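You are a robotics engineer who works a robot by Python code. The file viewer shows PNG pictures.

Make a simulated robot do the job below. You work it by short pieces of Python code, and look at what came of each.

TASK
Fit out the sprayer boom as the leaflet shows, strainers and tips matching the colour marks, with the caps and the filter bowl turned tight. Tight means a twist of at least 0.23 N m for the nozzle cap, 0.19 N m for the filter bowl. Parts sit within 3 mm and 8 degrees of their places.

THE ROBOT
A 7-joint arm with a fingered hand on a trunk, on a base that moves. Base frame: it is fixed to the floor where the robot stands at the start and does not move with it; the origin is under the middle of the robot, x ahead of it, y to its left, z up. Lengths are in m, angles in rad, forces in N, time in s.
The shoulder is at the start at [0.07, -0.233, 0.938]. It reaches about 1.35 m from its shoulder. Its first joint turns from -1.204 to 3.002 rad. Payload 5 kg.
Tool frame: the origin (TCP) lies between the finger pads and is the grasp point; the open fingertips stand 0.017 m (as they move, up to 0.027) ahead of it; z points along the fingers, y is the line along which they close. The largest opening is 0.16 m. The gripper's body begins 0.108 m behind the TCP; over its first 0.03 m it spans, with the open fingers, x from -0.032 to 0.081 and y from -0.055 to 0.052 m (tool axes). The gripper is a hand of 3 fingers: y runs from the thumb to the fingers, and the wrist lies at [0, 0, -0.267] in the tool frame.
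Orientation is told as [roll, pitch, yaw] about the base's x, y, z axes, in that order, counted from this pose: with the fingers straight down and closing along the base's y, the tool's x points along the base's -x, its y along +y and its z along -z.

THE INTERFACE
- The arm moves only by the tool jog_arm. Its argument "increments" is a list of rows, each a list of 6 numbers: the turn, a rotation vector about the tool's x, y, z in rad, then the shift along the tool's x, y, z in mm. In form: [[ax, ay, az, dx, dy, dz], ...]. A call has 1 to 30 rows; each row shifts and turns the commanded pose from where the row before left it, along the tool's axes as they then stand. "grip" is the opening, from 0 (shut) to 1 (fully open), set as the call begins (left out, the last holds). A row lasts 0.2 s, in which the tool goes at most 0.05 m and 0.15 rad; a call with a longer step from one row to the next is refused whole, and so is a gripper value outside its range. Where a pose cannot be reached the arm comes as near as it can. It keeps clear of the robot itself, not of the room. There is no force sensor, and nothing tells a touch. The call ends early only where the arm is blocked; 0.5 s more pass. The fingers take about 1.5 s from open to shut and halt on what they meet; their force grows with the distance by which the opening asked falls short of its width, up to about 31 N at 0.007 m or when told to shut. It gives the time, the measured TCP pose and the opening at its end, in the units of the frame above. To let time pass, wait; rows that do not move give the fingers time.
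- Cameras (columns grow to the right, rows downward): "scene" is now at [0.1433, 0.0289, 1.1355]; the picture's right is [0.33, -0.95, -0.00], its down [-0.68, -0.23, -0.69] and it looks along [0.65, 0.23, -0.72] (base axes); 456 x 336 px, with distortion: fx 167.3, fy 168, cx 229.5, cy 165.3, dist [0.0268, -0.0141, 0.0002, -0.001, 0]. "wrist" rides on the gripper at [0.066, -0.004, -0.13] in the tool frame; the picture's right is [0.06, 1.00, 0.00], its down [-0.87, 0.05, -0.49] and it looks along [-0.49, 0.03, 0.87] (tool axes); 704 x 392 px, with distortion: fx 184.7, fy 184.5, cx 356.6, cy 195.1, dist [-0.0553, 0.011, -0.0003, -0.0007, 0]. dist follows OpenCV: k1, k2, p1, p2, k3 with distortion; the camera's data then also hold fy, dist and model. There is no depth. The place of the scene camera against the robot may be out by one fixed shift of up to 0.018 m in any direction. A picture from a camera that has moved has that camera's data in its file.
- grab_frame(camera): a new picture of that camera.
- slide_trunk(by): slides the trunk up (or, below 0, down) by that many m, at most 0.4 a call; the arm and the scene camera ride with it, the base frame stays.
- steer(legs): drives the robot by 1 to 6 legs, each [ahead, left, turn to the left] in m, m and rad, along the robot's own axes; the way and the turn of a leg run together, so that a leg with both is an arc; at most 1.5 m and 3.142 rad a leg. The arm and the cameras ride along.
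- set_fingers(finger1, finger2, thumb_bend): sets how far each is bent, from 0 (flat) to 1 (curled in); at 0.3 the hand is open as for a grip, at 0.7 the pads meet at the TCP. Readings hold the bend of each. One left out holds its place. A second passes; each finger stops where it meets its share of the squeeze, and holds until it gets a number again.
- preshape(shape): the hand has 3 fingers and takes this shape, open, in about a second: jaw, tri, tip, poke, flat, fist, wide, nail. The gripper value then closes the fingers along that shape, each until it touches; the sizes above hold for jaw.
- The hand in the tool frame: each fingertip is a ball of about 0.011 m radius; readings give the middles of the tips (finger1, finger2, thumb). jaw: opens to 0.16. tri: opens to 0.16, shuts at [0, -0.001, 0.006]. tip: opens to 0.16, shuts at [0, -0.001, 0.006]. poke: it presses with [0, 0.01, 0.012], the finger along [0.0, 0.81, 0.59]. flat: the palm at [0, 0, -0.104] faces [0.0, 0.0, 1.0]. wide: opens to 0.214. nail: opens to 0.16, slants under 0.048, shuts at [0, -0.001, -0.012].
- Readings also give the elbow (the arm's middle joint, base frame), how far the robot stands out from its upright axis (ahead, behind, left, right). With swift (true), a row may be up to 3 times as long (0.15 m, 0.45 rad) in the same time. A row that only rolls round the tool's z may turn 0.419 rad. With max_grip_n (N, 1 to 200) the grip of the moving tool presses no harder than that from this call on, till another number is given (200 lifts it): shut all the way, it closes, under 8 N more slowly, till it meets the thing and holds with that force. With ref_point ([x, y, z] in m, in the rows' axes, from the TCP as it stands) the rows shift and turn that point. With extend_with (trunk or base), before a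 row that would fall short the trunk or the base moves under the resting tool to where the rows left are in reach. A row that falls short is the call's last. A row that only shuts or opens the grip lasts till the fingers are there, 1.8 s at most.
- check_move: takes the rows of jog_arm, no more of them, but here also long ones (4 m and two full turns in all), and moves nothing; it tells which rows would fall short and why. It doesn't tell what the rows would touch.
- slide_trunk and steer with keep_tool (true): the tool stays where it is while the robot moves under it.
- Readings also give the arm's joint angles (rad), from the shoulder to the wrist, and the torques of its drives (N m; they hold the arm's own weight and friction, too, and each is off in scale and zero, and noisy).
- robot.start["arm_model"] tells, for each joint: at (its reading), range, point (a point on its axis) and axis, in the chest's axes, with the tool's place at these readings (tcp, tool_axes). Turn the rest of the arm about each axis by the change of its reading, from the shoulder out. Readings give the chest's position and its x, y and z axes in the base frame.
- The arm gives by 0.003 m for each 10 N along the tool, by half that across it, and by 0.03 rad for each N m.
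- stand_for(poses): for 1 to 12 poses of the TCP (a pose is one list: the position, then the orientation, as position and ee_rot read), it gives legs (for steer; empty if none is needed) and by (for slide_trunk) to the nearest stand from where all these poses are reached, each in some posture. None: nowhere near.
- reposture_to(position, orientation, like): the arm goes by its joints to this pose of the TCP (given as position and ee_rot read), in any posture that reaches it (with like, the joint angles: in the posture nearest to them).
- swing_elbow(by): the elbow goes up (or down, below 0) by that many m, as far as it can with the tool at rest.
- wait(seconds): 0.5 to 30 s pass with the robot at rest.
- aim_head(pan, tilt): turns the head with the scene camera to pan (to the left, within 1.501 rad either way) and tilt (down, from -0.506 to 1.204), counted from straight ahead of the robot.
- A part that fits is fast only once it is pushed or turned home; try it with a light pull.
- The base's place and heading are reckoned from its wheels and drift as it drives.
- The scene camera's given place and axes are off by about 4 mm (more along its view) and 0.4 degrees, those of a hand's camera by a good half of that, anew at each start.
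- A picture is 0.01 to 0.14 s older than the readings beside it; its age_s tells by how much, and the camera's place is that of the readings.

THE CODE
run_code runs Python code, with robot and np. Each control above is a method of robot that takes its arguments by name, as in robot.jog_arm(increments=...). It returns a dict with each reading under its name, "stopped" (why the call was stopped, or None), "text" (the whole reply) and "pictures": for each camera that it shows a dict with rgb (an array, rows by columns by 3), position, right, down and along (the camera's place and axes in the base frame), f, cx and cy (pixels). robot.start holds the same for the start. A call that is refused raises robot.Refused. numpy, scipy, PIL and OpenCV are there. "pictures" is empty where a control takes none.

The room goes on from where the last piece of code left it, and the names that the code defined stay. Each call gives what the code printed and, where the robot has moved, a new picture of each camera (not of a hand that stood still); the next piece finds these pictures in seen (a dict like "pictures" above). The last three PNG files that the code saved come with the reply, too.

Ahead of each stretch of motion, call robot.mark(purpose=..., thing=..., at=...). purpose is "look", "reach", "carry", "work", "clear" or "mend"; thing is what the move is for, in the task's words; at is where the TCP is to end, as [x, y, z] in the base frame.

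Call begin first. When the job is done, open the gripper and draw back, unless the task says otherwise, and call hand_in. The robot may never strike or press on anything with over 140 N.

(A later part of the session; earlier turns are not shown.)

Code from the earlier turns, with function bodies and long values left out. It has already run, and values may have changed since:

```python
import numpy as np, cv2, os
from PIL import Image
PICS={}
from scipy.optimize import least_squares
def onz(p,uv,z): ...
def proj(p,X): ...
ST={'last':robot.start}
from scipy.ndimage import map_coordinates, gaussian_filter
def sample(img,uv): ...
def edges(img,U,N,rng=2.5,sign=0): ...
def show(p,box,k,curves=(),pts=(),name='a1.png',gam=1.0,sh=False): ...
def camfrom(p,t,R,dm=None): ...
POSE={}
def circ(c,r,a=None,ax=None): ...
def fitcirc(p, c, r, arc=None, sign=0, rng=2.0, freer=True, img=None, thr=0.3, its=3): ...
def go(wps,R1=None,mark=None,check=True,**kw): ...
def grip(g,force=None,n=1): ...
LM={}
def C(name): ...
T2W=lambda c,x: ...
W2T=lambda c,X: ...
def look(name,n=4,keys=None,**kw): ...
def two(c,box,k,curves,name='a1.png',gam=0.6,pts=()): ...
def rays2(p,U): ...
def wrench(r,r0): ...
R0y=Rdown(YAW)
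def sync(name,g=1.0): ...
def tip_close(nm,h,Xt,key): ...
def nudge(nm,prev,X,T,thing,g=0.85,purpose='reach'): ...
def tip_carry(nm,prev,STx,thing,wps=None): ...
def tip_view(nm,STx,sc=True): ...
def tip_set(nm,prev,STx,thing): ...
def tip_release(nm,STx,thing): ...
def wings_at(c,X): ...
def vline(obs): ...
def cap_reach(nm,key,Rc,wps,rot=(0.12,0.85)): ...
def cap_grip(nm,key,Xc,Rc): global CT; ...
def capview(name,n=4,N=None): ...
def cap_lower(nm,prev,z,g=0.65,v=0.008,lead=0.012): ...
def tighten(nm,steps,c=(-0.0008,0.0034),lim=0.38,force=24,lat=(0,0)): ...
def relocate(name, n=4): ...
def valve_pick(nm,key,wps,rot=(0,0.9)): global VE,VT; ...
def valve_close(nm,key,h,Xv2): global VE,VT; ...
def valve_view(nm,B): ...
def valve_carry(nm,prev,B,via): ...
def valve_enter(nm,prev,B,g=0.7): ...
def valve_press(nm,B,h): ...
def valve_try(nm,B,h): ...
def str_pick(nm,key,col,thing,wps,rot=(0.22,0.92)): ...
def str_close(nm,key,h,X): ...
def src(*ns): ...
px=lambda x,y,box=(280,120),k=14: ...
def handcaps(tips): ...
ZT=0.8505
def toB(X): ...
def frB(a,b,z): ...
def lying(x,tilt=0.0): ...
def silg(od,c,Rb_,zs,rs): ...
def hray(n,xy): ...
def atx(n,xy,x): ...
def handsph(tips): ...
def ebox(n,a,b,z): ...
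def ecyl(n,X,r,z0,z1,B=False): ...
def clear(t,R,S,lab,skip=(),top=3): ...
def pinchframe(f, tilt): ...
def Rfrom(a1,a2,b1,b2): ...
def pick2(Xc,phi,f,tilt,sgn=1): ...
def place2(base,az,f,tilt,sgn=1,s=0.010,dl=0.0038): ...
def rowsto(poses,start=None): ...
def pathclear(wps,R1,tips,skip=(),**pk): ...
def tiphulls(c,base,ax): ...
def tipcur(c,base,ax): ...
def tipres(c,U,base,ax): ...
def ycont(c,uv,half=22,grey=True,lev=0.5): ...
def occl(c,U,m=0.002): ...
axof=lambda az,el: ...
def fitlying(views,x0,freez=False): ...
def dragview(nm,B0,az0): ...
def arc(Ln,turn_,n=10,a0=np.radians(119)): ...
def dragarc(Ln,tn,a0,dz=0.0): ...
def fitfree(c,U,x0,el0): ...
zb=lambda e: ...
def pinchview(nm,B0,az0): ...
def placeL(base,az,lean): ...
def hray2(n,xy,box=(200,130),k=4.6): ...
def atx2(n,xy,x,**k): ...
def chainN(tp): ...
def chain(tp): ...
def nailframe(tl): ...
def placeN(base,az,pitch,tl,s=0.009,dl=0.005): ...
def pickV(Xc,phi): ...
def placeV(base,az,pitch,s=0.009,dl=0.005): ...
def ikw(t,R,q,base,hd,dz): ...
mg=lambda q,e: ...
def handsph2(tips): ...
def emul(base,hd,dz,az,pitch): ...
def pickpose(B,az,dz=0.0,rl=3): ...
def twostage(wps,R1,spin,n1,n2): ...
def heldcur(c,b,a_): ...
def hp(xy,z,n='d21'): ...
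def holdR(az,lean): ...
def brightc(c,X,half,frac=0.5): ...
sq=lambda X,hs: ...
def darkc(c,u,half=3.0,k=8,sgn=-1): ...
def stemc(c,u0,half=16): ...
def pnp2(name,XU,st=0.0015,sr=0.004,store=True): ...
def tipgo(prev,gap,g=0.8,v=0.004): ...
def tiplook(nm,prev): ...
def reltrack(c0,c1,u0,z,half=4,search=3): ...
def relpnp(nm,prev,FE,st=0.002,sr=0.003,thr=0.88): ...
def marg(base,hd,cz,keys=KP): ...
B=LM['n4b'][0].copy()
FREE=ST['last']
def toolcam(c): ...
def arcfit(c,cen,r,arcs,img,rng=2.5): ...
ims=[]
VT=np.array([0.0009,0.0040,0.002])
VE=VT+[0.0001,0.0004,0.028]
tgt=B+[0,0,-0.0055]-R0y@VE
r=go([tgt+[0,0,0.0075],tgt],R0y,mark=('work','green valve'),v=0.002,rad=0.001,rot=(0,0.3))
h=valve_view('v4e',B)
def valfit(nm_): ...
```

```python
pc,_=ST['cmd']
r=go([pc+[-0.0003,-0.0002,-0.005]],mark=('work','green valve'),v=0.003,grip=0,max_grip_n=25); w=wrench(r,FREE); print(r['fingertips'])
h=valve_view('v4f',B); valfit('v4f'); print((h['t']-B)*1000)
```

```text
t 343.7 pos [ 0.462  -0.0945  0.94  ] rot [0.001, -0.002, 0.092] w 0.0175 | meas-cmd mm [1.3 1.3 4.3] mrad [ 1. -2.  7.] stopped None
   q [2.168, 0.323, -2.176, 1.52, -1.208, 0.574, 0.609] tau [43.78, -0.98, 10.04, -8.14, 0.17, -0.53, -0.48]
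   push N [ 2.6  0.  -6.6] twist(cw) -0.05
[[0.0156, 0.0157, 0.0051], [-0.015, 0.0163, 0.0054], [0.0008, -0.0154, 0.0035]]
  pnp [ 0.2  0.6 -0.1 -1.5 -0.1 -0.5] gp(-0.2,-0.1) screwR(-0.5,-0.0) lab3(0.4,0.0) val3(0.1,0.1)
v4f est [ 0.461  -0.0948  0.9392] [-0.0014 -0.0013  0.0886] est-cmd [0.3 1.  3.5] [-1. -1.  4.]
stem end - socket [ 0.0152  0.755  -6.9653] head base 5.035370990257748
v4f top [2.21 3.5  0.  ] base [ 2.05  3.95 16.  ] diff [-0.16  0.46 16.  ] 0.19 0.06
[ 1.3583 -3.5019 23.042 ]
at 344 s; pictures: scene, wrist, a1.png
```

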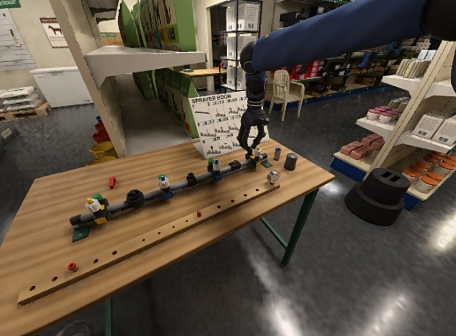

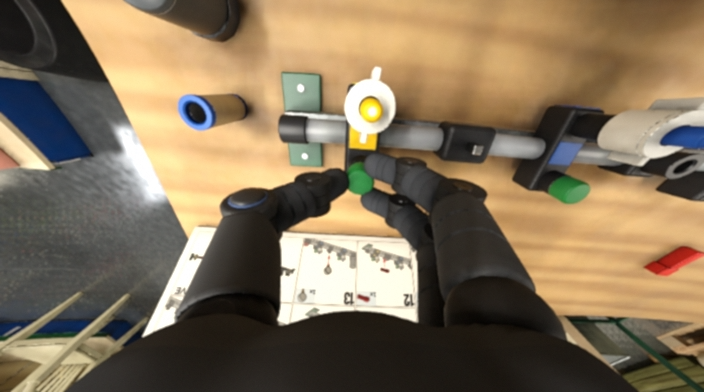

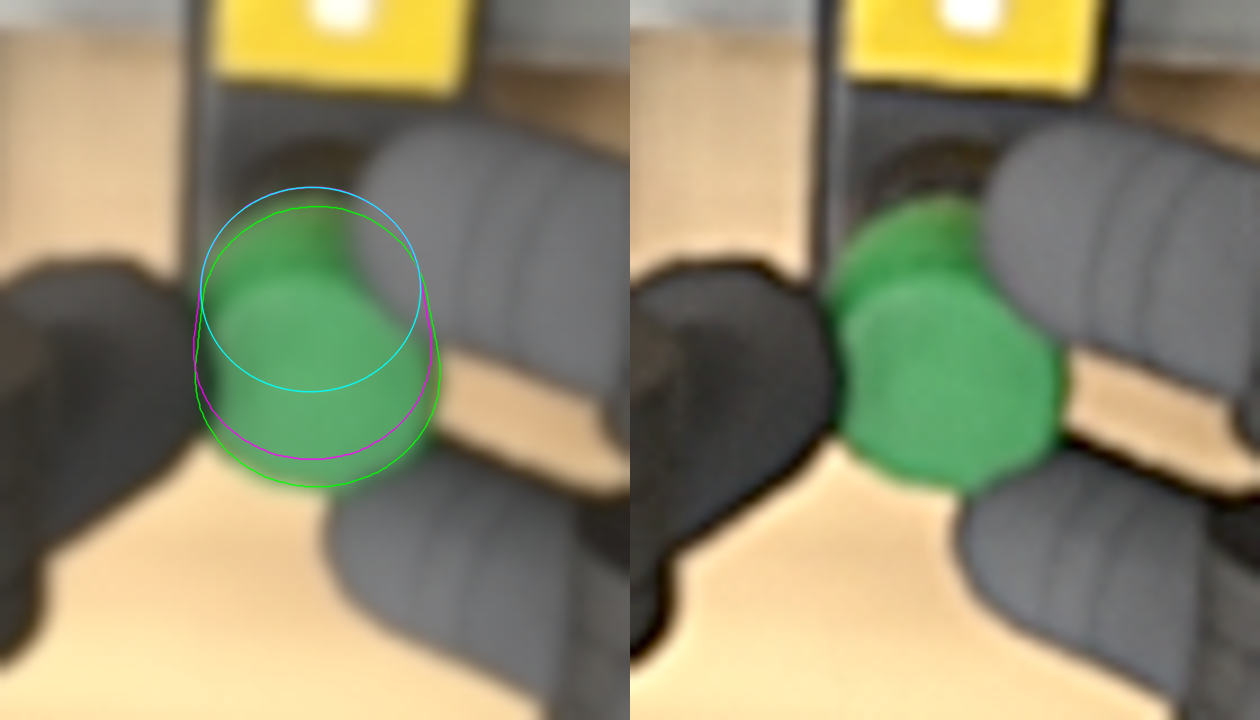

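```python
pc,_=ST['cmd']
r=go([pc+[-0.0008,-0.0008,-0.0095]],mark=('work','green valve'),v=0.003,grip=0,max_grip_n=25); w=wrench(r,FREE); print(r['fingertips'])
h=valve_view('v4g',B); valfit('v4g'); print((h['t']-B)*1000)
```

```text
t 344.8 pos [ 0.4631 -0.0952  0.9323] rot [0.001, -0.004, 0.092] w 0.0179 | meas-cmd mm [3.2 1.4 6.1] mrad [ 1. -4.  7.] stopped None
   q [2.159, 0.326, -2.175, 1.524, -1.203, 0.565, 0.611] tau [38.0, -0.14, 6.26, -7.19, 0.05, -1.73, -0.49]
   push N [  5.4  -1.6 -15.2] twist(cw) -0.06
[[0.0152, 0.0175, 0.0048], [-0.015, 0.0163, 0.0054], [0.0, -0.0157, 0.0019]]
  pnp [-0.7  0.4  0.7  0.4  0.3  0.3] screwR(-0.4,0.1) lab3(0.2,0.0) val3(-0.1,-0.1)
v4g est [ 0.4605 -0.0952  0.9336] [ 0.0015 -0.0029  0.0892] est-cmd [0.7 1.3 7.5] [ 2. -3.  4.]
stem end - socket [ -0.3785   0.396  -12.5442] head base -0.5446020458900191
v4g top [1.85 3.93 0.  ] base [ 1.76  4.12 16.  ] diff [-0.08  0.19 16.  ] 0.15 0.07
[ 0.9277 -3.9495 17.4519]
at 345 s; pictures: scene, wrist, a1.png
```

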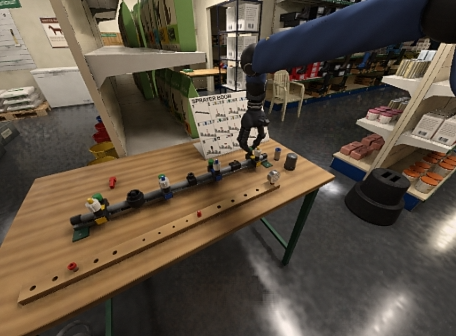

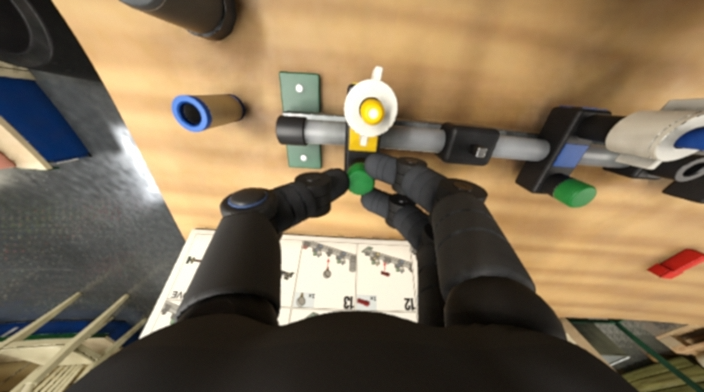

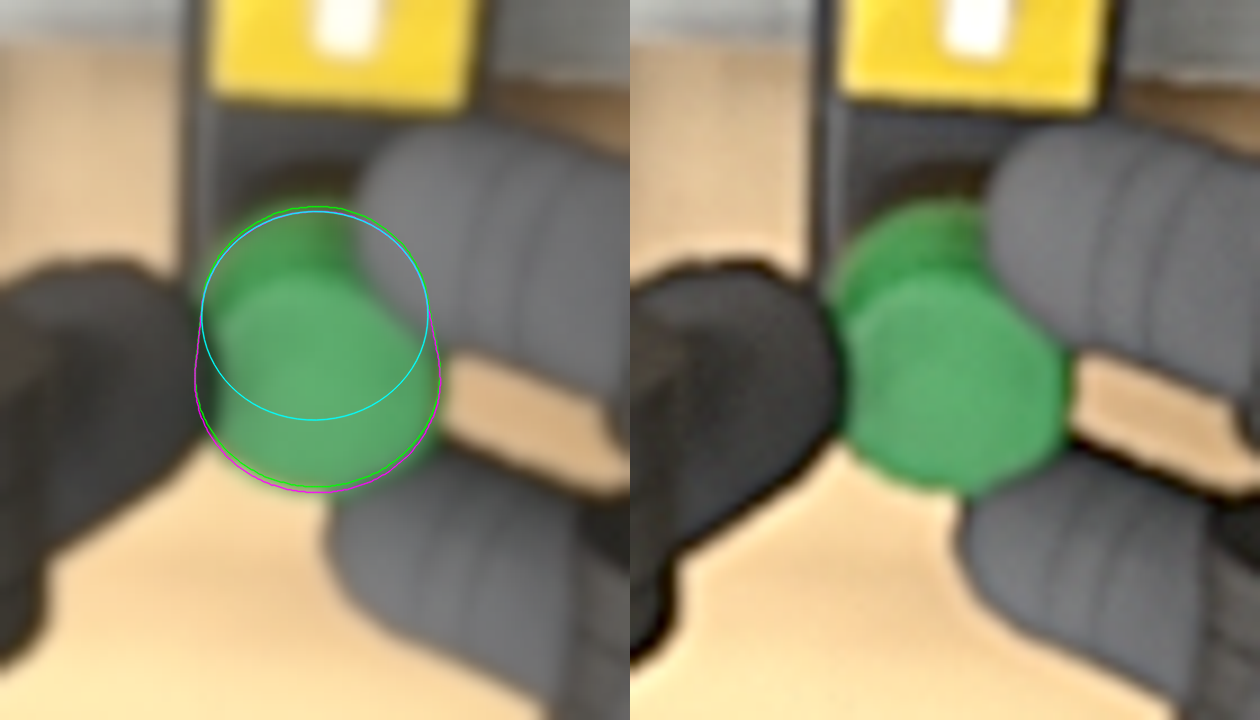

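```python
h=valve_try('v4h',B,h); print((h['t']-B)*1000, ST['last']['width'])
```

```text
t 345.8 pos [ 0.4624 -0.0951  0.9361] rot [0.0, 0.0, 0.094] w 0.0175 | meas-cmd mm [ 2.5  1.5 -0.3] mrad [0. 0. 9.] stopped None
   q [2.162, 0.328, -2.173, 1.525, -1.208, 0.567, 0.609] tau [51.7, 2.38, 11.7, -10.69, -0.85, -1.04, -0.43]
   push N [ 2.1 -3.4  2.9] twist(cw) 0.00
  pnp [-0.4  0.2 -0.1  0.   0.2  0. ] screwR(0.2,-0.1) lab3(0.2,0.1) val3(-0.2,-0.1)
v4hg est [ 0.4605 -0.0957  0.9352] [-0.0002  0.0004  0.0912] est-cmd [ 0.6  0.9 -1.3] [-0.  0.  6.]
stem end - socket [ -0.5043  -0.1061 -11.0213] head base 0.9787334388103863
t 346.7 pos [ 0.4607 -0.0956  0.9371] rot [-0.001, -0.001, 0.091] w 0.0261 | meas-cmd mm [0.8 1.  0.7] mrad [-1. -1.  6.] stopped None
   q [2.164, 0.328, -2.173, 1.527, -1.21, 0.565, 0.611] tau [49.67, -0.17, 12.14, -8.89, -0.37, -0.1, -0.46]
   tips [[0.0154, 0.022, 0.0052], [-0.0151, 0.0208, 0.0053], [-0.0008, -0.0204, 0.0029]] [0.65, 0.65, 0.64]
  pnp [ 0.4 -0.1 -0.3 -0.2  0.  -0.2] screwR(-0.0,0.2) lab3(0.1,0.1) val3(-0.2,-0.1)
v4hh est [ 0.46   -0.0968  0.9371] [-0.0023 -0.0013  0.0883] est-cmd [ 0.2 -0.2  0.7] [-2. -2.  3.]
valve - socket [-0.0914 -0.2686 16.    ] 0.667138405370304
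[ 0.4464 -5.4897 20.9046] 0.0261
at 347 s; pictures: scene, wrist, a1.png, a2.png
```

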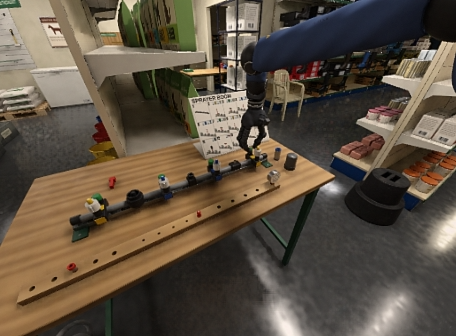

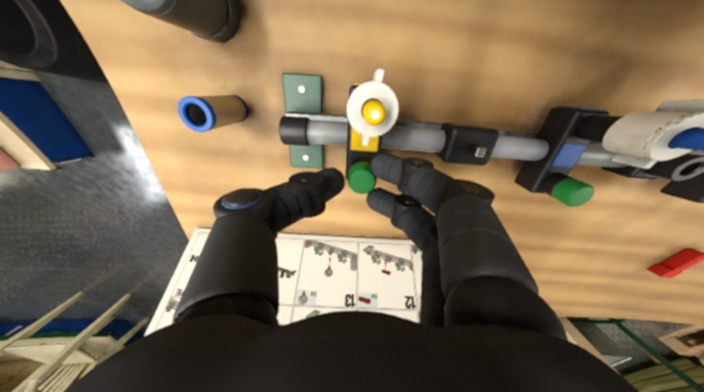

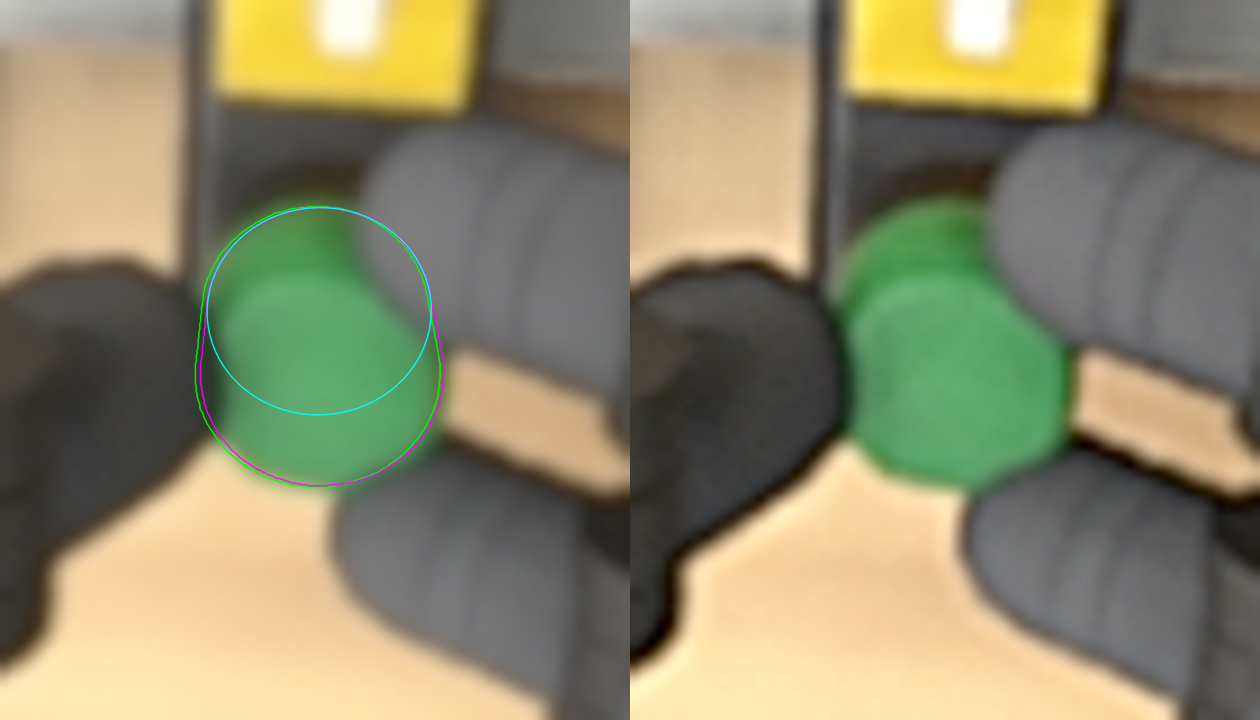

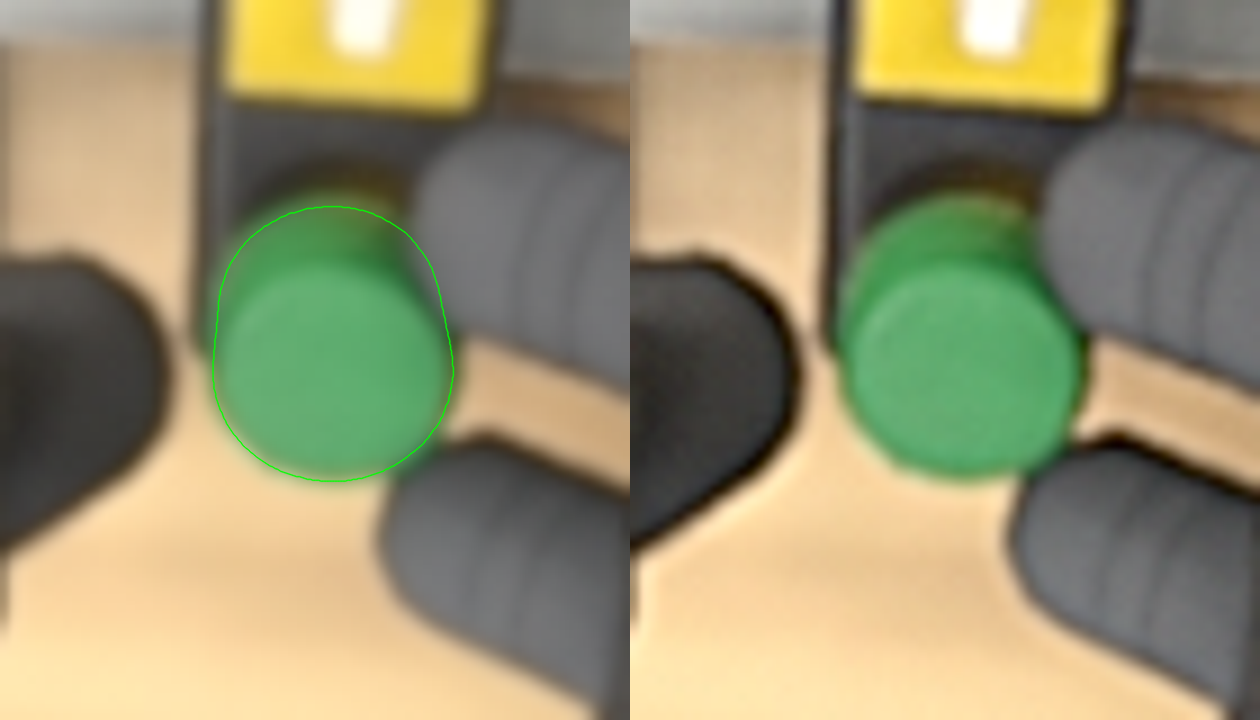

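```python
def gallery(X,half,maxd,k=3,curves=None,name='a1.png',cols=7,sel=None,gam=0.7,mind=0,scale=True):
    ims=[];names=[]
    for nm in PICS:
        if sel is not None and nm not in sel: continue
        p=PICS[nm]
        if p['rgb'].shape[1]!=704: continue
        try: c=C(nm)
        except Exception: continue
        d=(X-np.array(c['position'])); dep=d@np.array(c['along']); dist=np.linalg.norm(d)
        if dep<0.45*dist: continue
        u=proj(c,X)[0]
        if 15<u[0]<689 and 15<u[1]<377 and mind<dist<maxd:
            hp=int(half/np.sqrt(dep*dist)*185) if scale else half
            im=show(c,(int(u[0])-hp,int(u[1])-hp,int(u[0])+hp,int(u[1])+hp),k/(2*hp),[proj(c,q) for q in (curves or [])],name=None,gam=gam)
            im=cv2.resize(im,(k,k)); cv2.putText(im,'%s %d%s'%(nm,dist*1000,'*' if nm in POSE else ''),(2,12),0,0.45,(0,255,0),1)
            ims.append(im); names.append(nm)
    while len(ims)%cols: ims.append(np.zeros_like(ims[0]))
    Image.fromarray(np.vstack([np.hstack(ims[i:i+cols]) for i in range(0,len(ims),cols)])).save(name); return names
print(gallery(np.array([0.389,0.404,0.915]),0.04,0.27,k=175,cols=8))
print(gallery(np.array([0.4296,-0.2337,0.885]),0.045,0.27,k=175,cols=8,name='a2.png'))
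```

```text
['n1a', 'n1b_', 'n1c', 'n1d', 'n1e', 'n1f_', 't1a', 't1b', 't1c', 't1d', 't1e', 't1f', 't1g', 't1h', 't1i', 'c1a', 'c1b', 'c1c', 'c1e', 'c1f', 'c1g', 'c1h', 'c1i', 'c1j', 'c1k', 'c1l', 'v1d', 'v1e', 'v1f', 'v1g', 'v1h', 'v1i', 'v1j', 'v1k', 's2d', 's2e', 's2f', 's2g', 't2a', 't2b', 't2c', 't2d', 't2e', 't2f', 't2g', 'c2e', 'c2f', 'c2g', 'c2h', 'c2i0', 'c2i1', 'c2j', 'v2d', 'v2e', 'v2f', 'v2g', 'v2h', 's3a', 's3b', 's3n', 's3c', 't3a', 't3b', 't3d']
['c3a', 'c3b', 'c3c', 'c4a', 'c4b', 'c4c', 'c4d', 'c4h', 'c4i0', 'c4i1', 'v4d', 'v4e', 'v4f', 'v4g', 'v4hg', 'v4hh']
at 347 s; pictures: a1.png, a2.png
```

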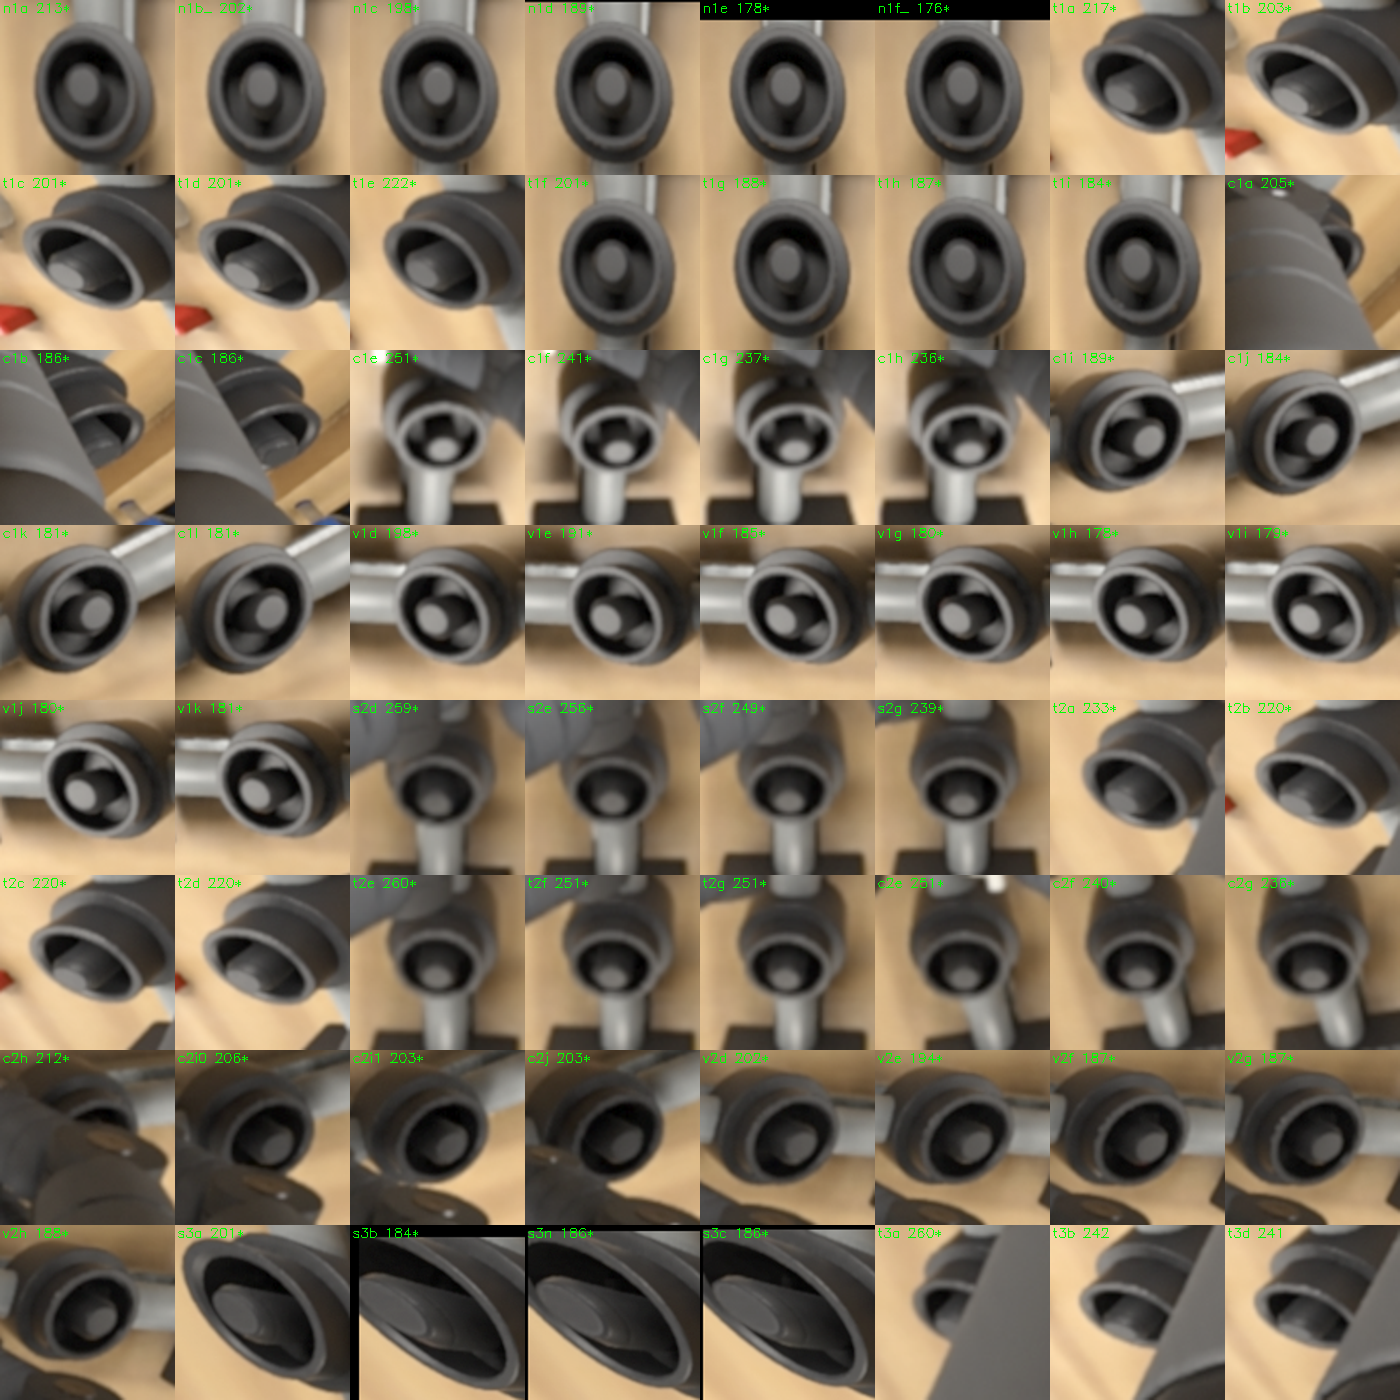

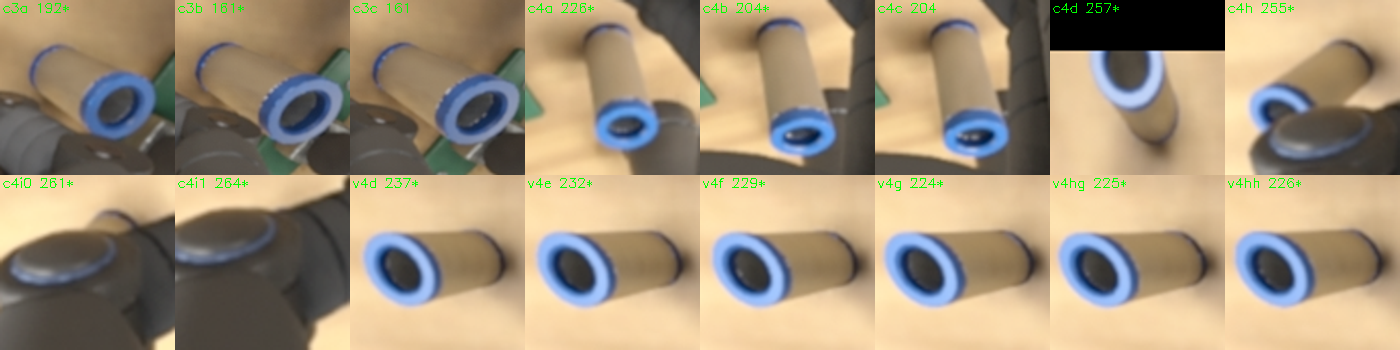

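```python
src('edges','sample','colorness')
def mfit(names,c,r,sign,imgf=None,arc=None,rng=2.0,its=4,fixz=False,thr=0.4):
    c=np.array(c,float)
    for it in range(its):
        R_=[]
        for nm in names:
            p=C(nm); img=p['rgb'].astype(float).mean(2) if imgf is None else imgf(p['rgb'].astype(float))
            d=c-np.array(p['position']); a0=np.arctan2(d[1],d[0]); arcs=[(-180,175)] if arc is None else arc
            a=a0+np.radians(np.concatenate([np.arange(x,y+1,6) for x,y in arcs]))
            U=proj(p,circ(c,r,a)); T=proj(p,circ(c,r,a+0.01))-U; N=np.stack([T[:,1],-T[:,0]],1); N/=np.linalg.norm(N,axis=1)[:,None]
            N*=np.sign(((U-proj(p,c))*N).sum(1))[:,None]
            E,w=edges(img,U,N,rng if it==0 else min(rng,1.5),sign); ok=(w>thr*np.percentile(w,80))&(E.min(1)>2)&(E[:,0]<701)&(E[:,1]<389)
            R_.append(rays2(p,E[ok]))
        def f(x):
            z=c[2] if fixz else x[2]
            return np.concatenate([(np.linalg.norm(o[:2]+D[:,:2]*((z-o[2])/D[:,2])[:,None]-x[:2],axis=1)-x[3])*1000 for o,D in R_])
        so=least_squares(f,np.r_[c,r],loss='soft_l1',f_scale=0.2,x_scale=0.001); 
        c=np.r_[so.x[:2],c[2] if fixz else so.x[2]]; r=so.x[3]
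    print('c',np.round(c,4),'B',np.round(toB(c),4),'r %.2f'%(r*1000),'rms %.2f'%np.std(so.fun),len(so.fun)); return c,r
HV=['n1c','n1e','t1b','t1e','t1h','c1j','c1l','v1e','v1j','v2e','v2h','s2g','t2b','c1g']
FP,rp=mfit(HV,[0.389,0.404,0.922],0.0068,-1)
FR,ri=mfit(HV,[0.389,0.404,0.919],0.0165,1)
blue=lambda a:a[...,2]-a[...,0]
EV=['c3a','c3b','c4a','c4b','v4d','v4f','v4hh']
ET,re_i=mfit(EV,[0.4296,-0.2337,0.9085],0.009,1)
ET2,re_o=mfit(EV,ET,0.0137,-1,imgf=blue,arc=[(-80,80)])
gallery(np.array([0.389,0.404,0.915]),0.033,0.27,k=280,cols=5,sel=HV,curves=[circ(FP,rp),circ(FR,ri),circ(FR,0.02)])
gallery(np.array([0.4296,-0.2337,0.885]),0.045,0.27,k=350,cols=4,name='a2.png',sel=EV,curves=[circ(ET,re_i),circ(ET,re_o),circ(np.r_[ET[:2],ZT],re_o)])
```

```text
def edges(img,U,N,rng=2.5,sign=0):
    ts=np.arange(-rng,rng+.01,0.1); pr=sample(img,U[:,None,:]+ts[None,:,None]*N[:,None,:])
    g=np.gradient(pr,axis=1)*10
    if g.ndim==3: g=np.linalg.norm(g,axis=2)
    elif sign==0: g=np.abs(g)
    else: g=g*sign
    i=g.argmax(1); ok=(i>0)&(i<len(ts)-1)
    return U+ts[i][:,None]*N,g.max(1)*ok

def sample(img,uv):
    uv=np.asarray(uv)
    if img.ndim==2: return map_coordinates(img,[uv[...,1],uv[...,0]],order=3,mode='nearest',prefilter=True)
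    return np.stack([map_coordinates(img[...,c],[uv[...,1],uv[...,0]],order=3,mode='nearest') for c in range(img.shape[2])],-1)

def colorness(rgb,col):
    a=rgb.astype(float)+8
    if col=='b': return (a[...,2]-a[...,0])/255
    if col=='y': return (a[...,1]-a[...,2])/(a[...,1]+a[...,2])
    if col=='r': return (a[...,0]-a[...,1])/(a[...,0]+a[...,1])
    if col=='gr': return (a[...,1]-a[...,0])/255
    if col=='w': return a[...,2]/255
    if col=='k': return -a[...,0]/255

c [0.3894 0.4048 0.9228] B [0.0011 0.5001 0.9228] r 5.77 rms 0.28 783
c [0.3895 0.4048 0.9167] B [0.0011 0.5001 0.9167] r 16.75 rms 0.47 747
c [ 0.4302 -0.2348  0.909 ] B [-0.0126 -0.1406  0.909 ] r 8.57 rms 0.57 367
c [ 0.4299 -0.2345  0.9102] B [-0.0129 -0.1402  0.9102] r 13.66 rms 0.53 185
at 347 s; pictures: a1.png, a2.png
```

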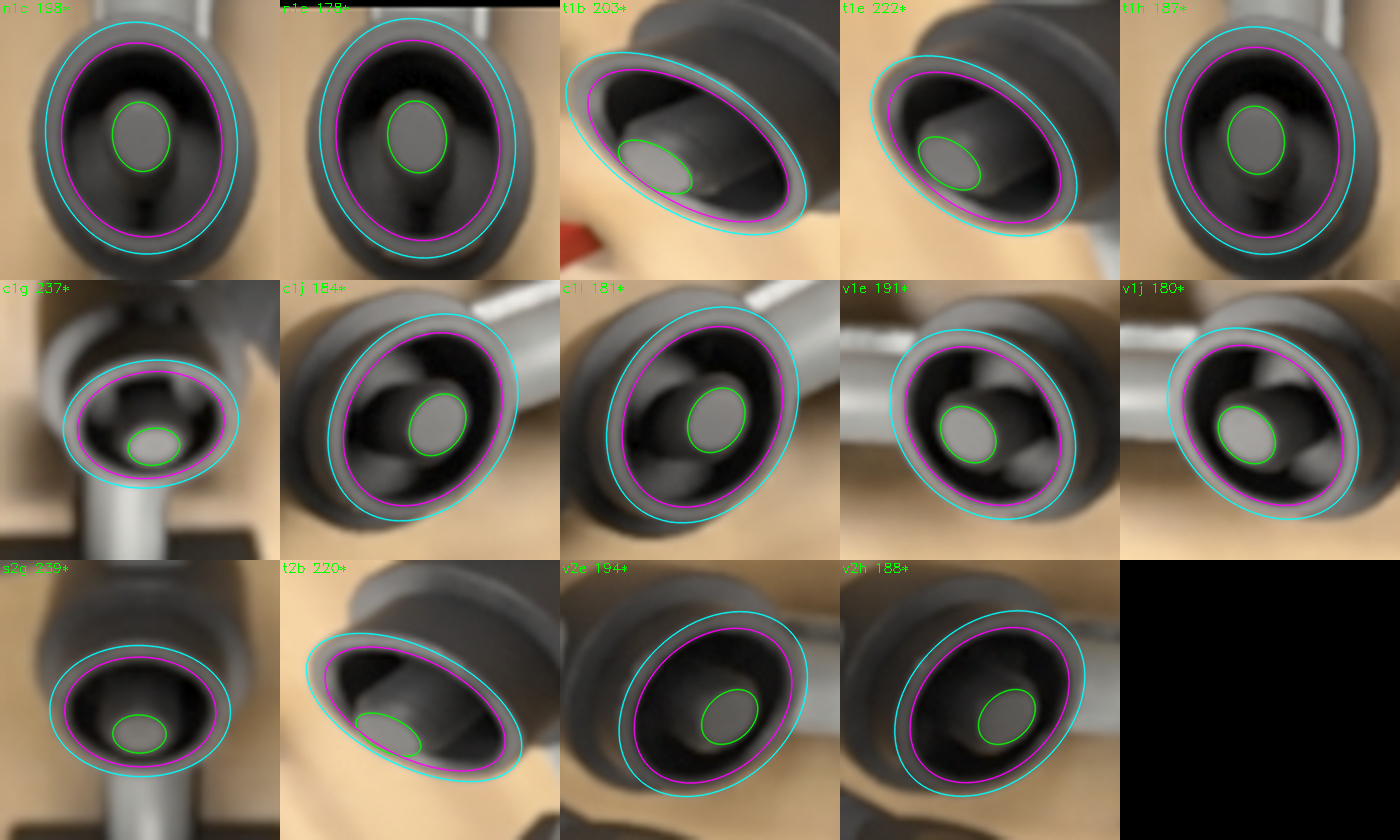

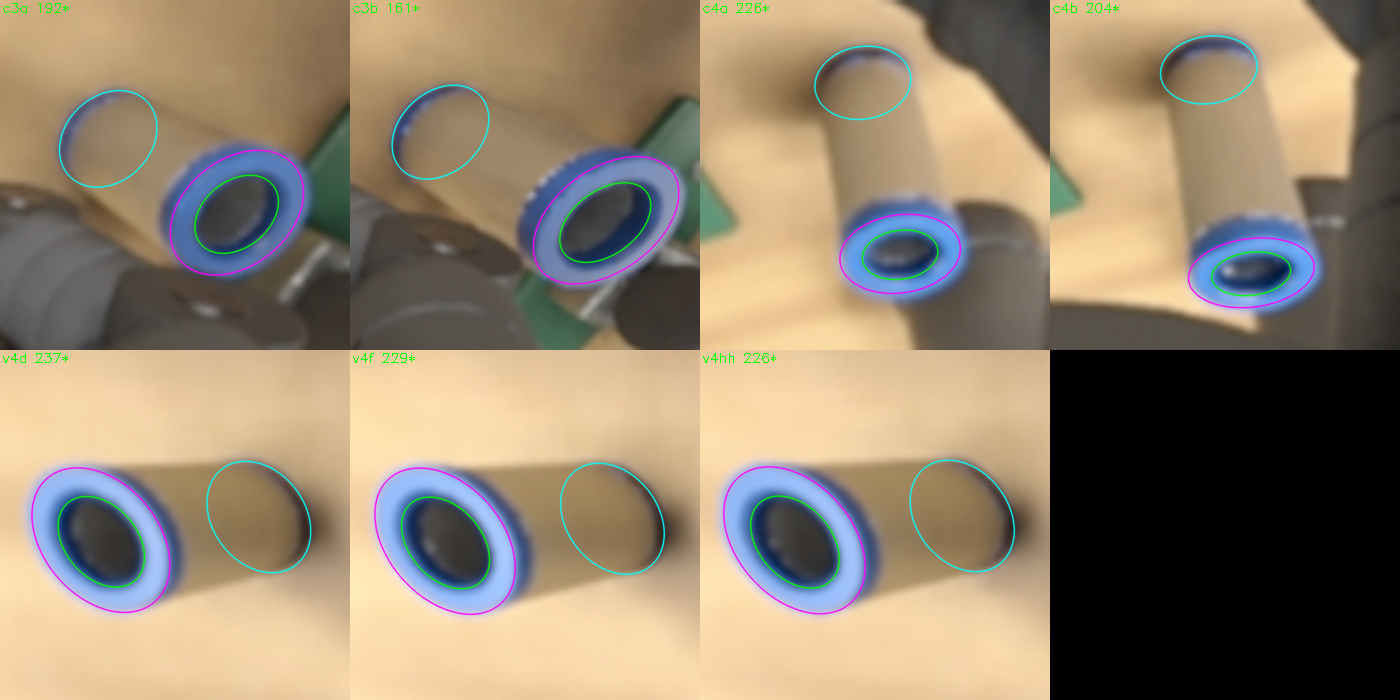

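```python
ecyl('sock4',B,0.011,0.9,0.932)
LM['val4']=(B+[0,0,0.008],)+tuple(LM['val3'][1:]) if False else None
LM.pop('val4')
EL=np.array([0.4300,-0.2346,0.9095]); ELT=np.array([0.0,0.003,-0.005])
pc,Rc=ST['cmd']; tgt=EL-R0y@ELT+[0,0,0.03]
wps=[pc+[0,0,0.05],tgt+[0.008,0.02,0.045],tgt]; pk=dict(v=0.035,rad=0.03)
tp=[[0.015,0.032,0.006],[-0.015,0.032,0.006],[0,-0.033,0.005]]
pathclear(wps,R0y,tp,**pk)
S,lab=handsph2(tp); print(clear(EL-R0y@ELT,R0y,S,lab,top=4))
r=go(wps,R0y,mark=('reach','filter element'),grip=0.28,**pk)
h=look('f1a',4)
def fitel(h,X):
    f=fitcirc(h,X,0.0086,sign=1); print('el',np.round(f['c'],4),'r %.2f rms %.2f'%(f['r']*1000,f['rms']),'in hand',np.round(W2T(h,f['c'])*1000,1)); return f
f=fitel(h,EL)
two(h,(320,130,400,210),8,[proj(h,circ(f['c'],0.014)),proj(h,circ(np.r_[f['c'][:2],ZT],0.014))],pts=[f['E']],gam=0.8)
```

```text
path rows 8 min clearance [(9.5, 0, 'sock4', 'f2ball'), (11.3, 0, 'sock4', 'f2ball')]
[(np.float64(5.3), 'pipe', 'f2dist'), (np.float64(7.3), 'element', 'f1ball'), (np.float64(27.6), 'bar', 'f2ball'), (np.float64(37.0), 'plate', 'f1ball')]
t 348.8 pos [ 0.4326 -0.2371  0.9334] rot [-0.001, -0.001, 0.091] w 0.0449 | meas-cmd mm [ 2.3  0.5 -1.1] mrad [-1. -1.  6.] stopped None
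   q [2.19, 0.447, -2.299, 1.464, -1.204, 0.585, 0.401] tau [49.31, -4.4, 12.34, -8.54, -0.18, -0.23, -0.42]
  pnp [-0.3  0.4 -0.1 -0.1  0.4  0.3] screwR(0.7,0.8) lab3(0.6,0.1) val3(-0.3,-0.2)
f1a est [ 0.43   -0.2377  0.9332] [-0.0011 -0.0008  0.089 ] est-cmd [-0.2 -0.1 -1.3] [-1. -1.  4.]
el [ 0.4301 -0.2343  0.9095] r 9.20 rms 0.45 in hand [-0.4  3.4 23.7]
at 349 s; pictures: scene, wrist, a1.png
```

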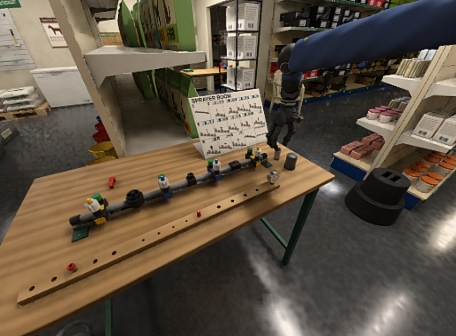

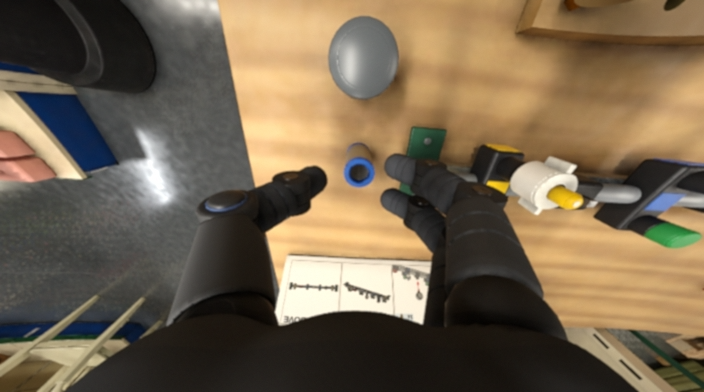

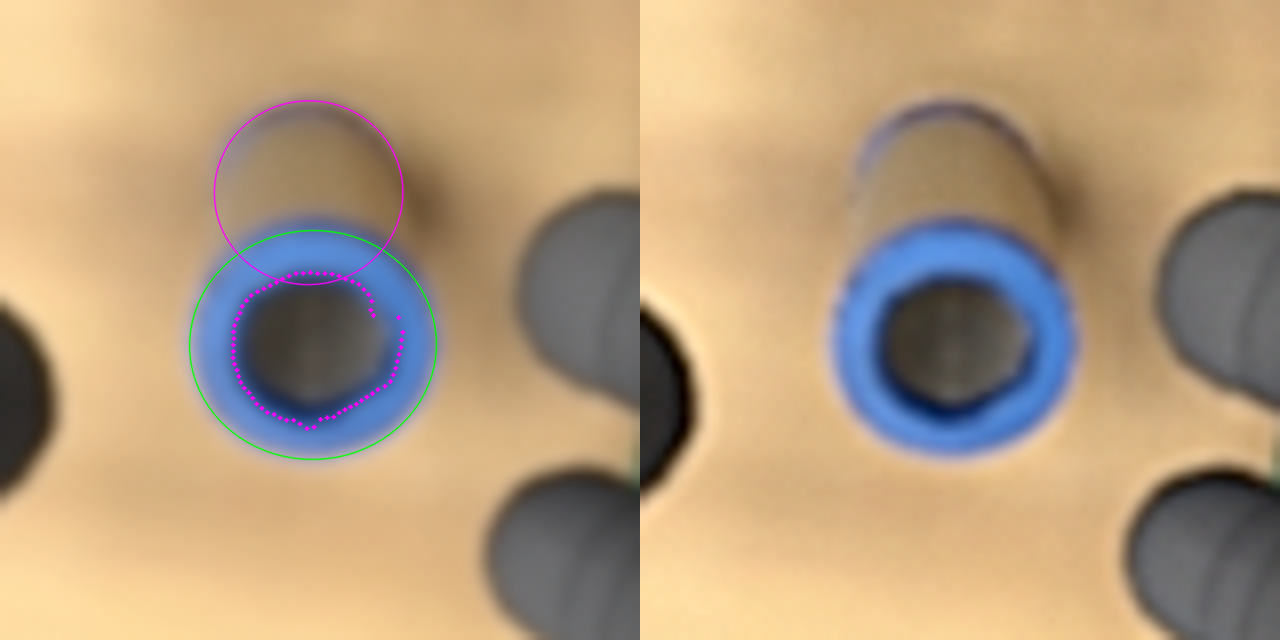

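```python
def fitel2(h,X,r=0.0141,arc=[(-180,175)]):
    f=fitcirc(h,X,r,arc=arc,sign=-1,img=blue(h['rgb'].astype(float)),freer=False); print('el',np.round(f['c'],4),'rms %.2f'%f['rms'],'in hand',np.round(W2T(h,f['c'])*1000,1)); return f
f=fitel2(h,EL,arc=[(-110,110)]); f2=fitel2(h,EL,arc=[(70,290)])
ELT=np.array([0.0,0.002,-0.005]); Xe=np.array([0.4301,-0.2345,0.9095])
sync('f1a',0.7); tgt=Xe-R0y@ELT+[0,0,0.0012]
r=go([tgt],R0y,mark=('reach','filter element'),grip=0.235,v=0.012); print(r['fingertips'])
h=look('f1b',4); f=fitel(h,Xe); f2=fitel2(h,Xe,arc=[(70,290)])
two(h,(320,140,400,220),8,[proj(h,circ(f2['c'],0.014)),proj(h,circ(np.r_[f2['c'][:2],ZT],0.014))],pts=[f2['E']],gam=0.8)
```

```text
el [ 0.4297 -0.2343  0.9095] rms 0.16 in hand [ 0.   3.4 23.7]
el [ 0.4296 -0.2344  0.9095] rms 0.24 in hand [ 0.2  3.3 23.7]
t 350.0 pos [ 0.4335 -0.2376  0.9074] rot [0.002, 0.0, 0.083] w 0.037 | meas-cmd mm [ 3.2 -1.1  1.7] mrad [ 2.  0. -2.] stopped None
   q [2.157, 0.456, -2.29, 1.475, -1.189, 0.552, 0.424] tau [49.85, -4.6, 12.63, -8.15, -0.07, -0.23, -0.44]
[[0.0152, 0.0293, 0.0059], [-0.0147, 0.0291, 0.0061], [-0.0003, -0.0308, 0.0053]]
  drop screwR [1.3 0.3]
f1b no landmarks
f1b est [ 0.431  -0.2386  0.9067] [ 0.0011 -0.0001  0.0796] est-cmd [ 0.7 -2.1  1. ] [ 1. -0. -5.]
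el [ 0.4308 -0.2361  0.9095] r 8.92 rms 0.41 in hand [-0.1  2.5 -2.8]
el [ 0.43   -0.2359  0.9095] rms 0.35 in hand [ 0.7  2.8 -2.8]
at 350 s; pictures: scene, wrist, a1.png
```

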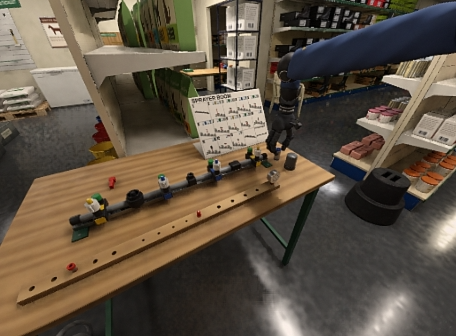

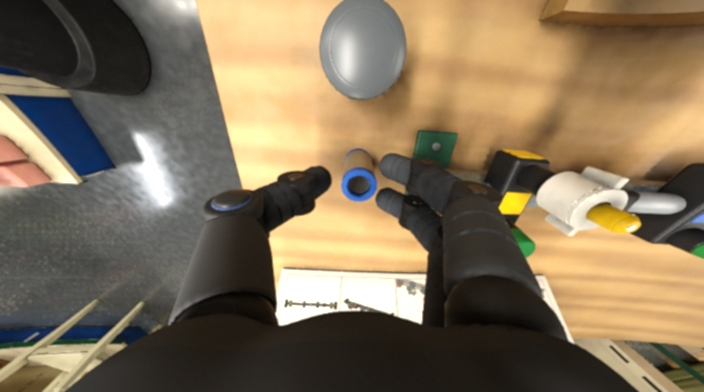

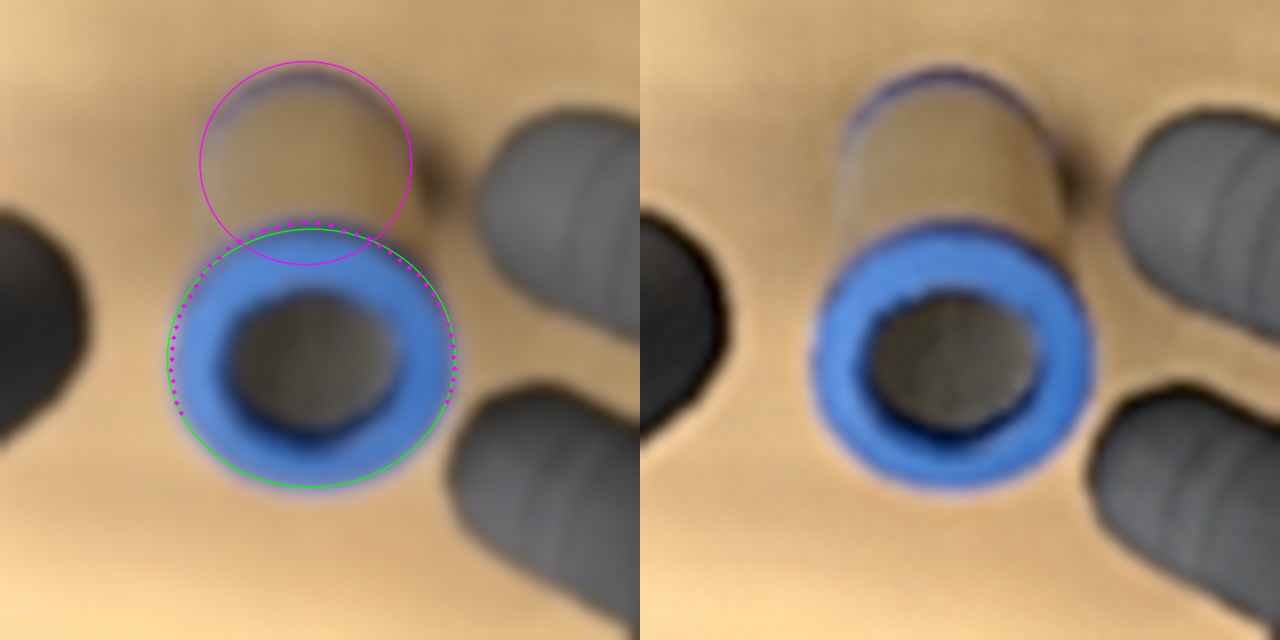

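```python
r=grip(0,7)
h=look('f1c',4)
def elpose(nm_,zt,L=0.059,sh=True):
    c=C(nm_); a=c['rgb'].astype(float); tc=toolcam(c)
    ct,E1,e1=arcfit(c,[0.0,0.002,zt],0.0141,[(130,230),(-25,-10),(262,300),(75,100)][0:1]+[(80,100),(290,320)],blue(a))
    lum=-a.mean(2)
    ci,E3,e3=arcfit(c,ct,0.0089,[(0,356)],lum)
    print(nm_,'top outer',np.round(ct*1000,2),round(e1,2),'top inner',np.round(ci*1000,2),round(e3,2))
    return ct,ci
ct,ci=elpose('f1b',-0.0028); ct,ci=elpose('f1c',-0.0028)
tc=toolcam(h); two(h,(320,140,400,220),8,[proj(tc,circ(ci,0.014)),proj(tc,circ(ci+[0,0,0.059],0.014))],gam=0.8)
```

```text
t 351.3 pos [ 0.4335 -0.2378  0.9075] rot [0.002, 0.0, 0.083] w 0.0171 | meas-cmd mm [ 3.2 -1.3  1.8] mrad [ 2.  0. -2.] stopped None
   q [2.157, 0.456, -2.29, 1.475, -1.187, 0.552, 0.424] tau [49.09, -4.85, 12.58, -8.44, -0.18, -0.18, -0.42]
   tips [[0.0155, 0.0196, 0.0061], [-0.0145, 0.0191, 0.0069], [-0.0001, -0.0214, 0.0056]] [0.66, 0.66, 0.66]
  drop screwR [1.4 0.2]
f1c no landmarks
f1c est [ 0.431  -0.2387  0.9068] [ 0.0012 -0.0003  0.0796] est-cmd [ 0.7 -2.3  1.1] [ 1. -0. -5.]
f1b top outer [ 0.29  2.89 -2.8 ] 0.12 top inner [-0.07  2.63 -2.8 ] 0.25
f1c top outer [ 0.1  2.4 -2.8] 0.17 top inner [-0.01  2.23 -2.8 ] 0.28
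at 351 s; pictures: scene, wrist, a1.png
```

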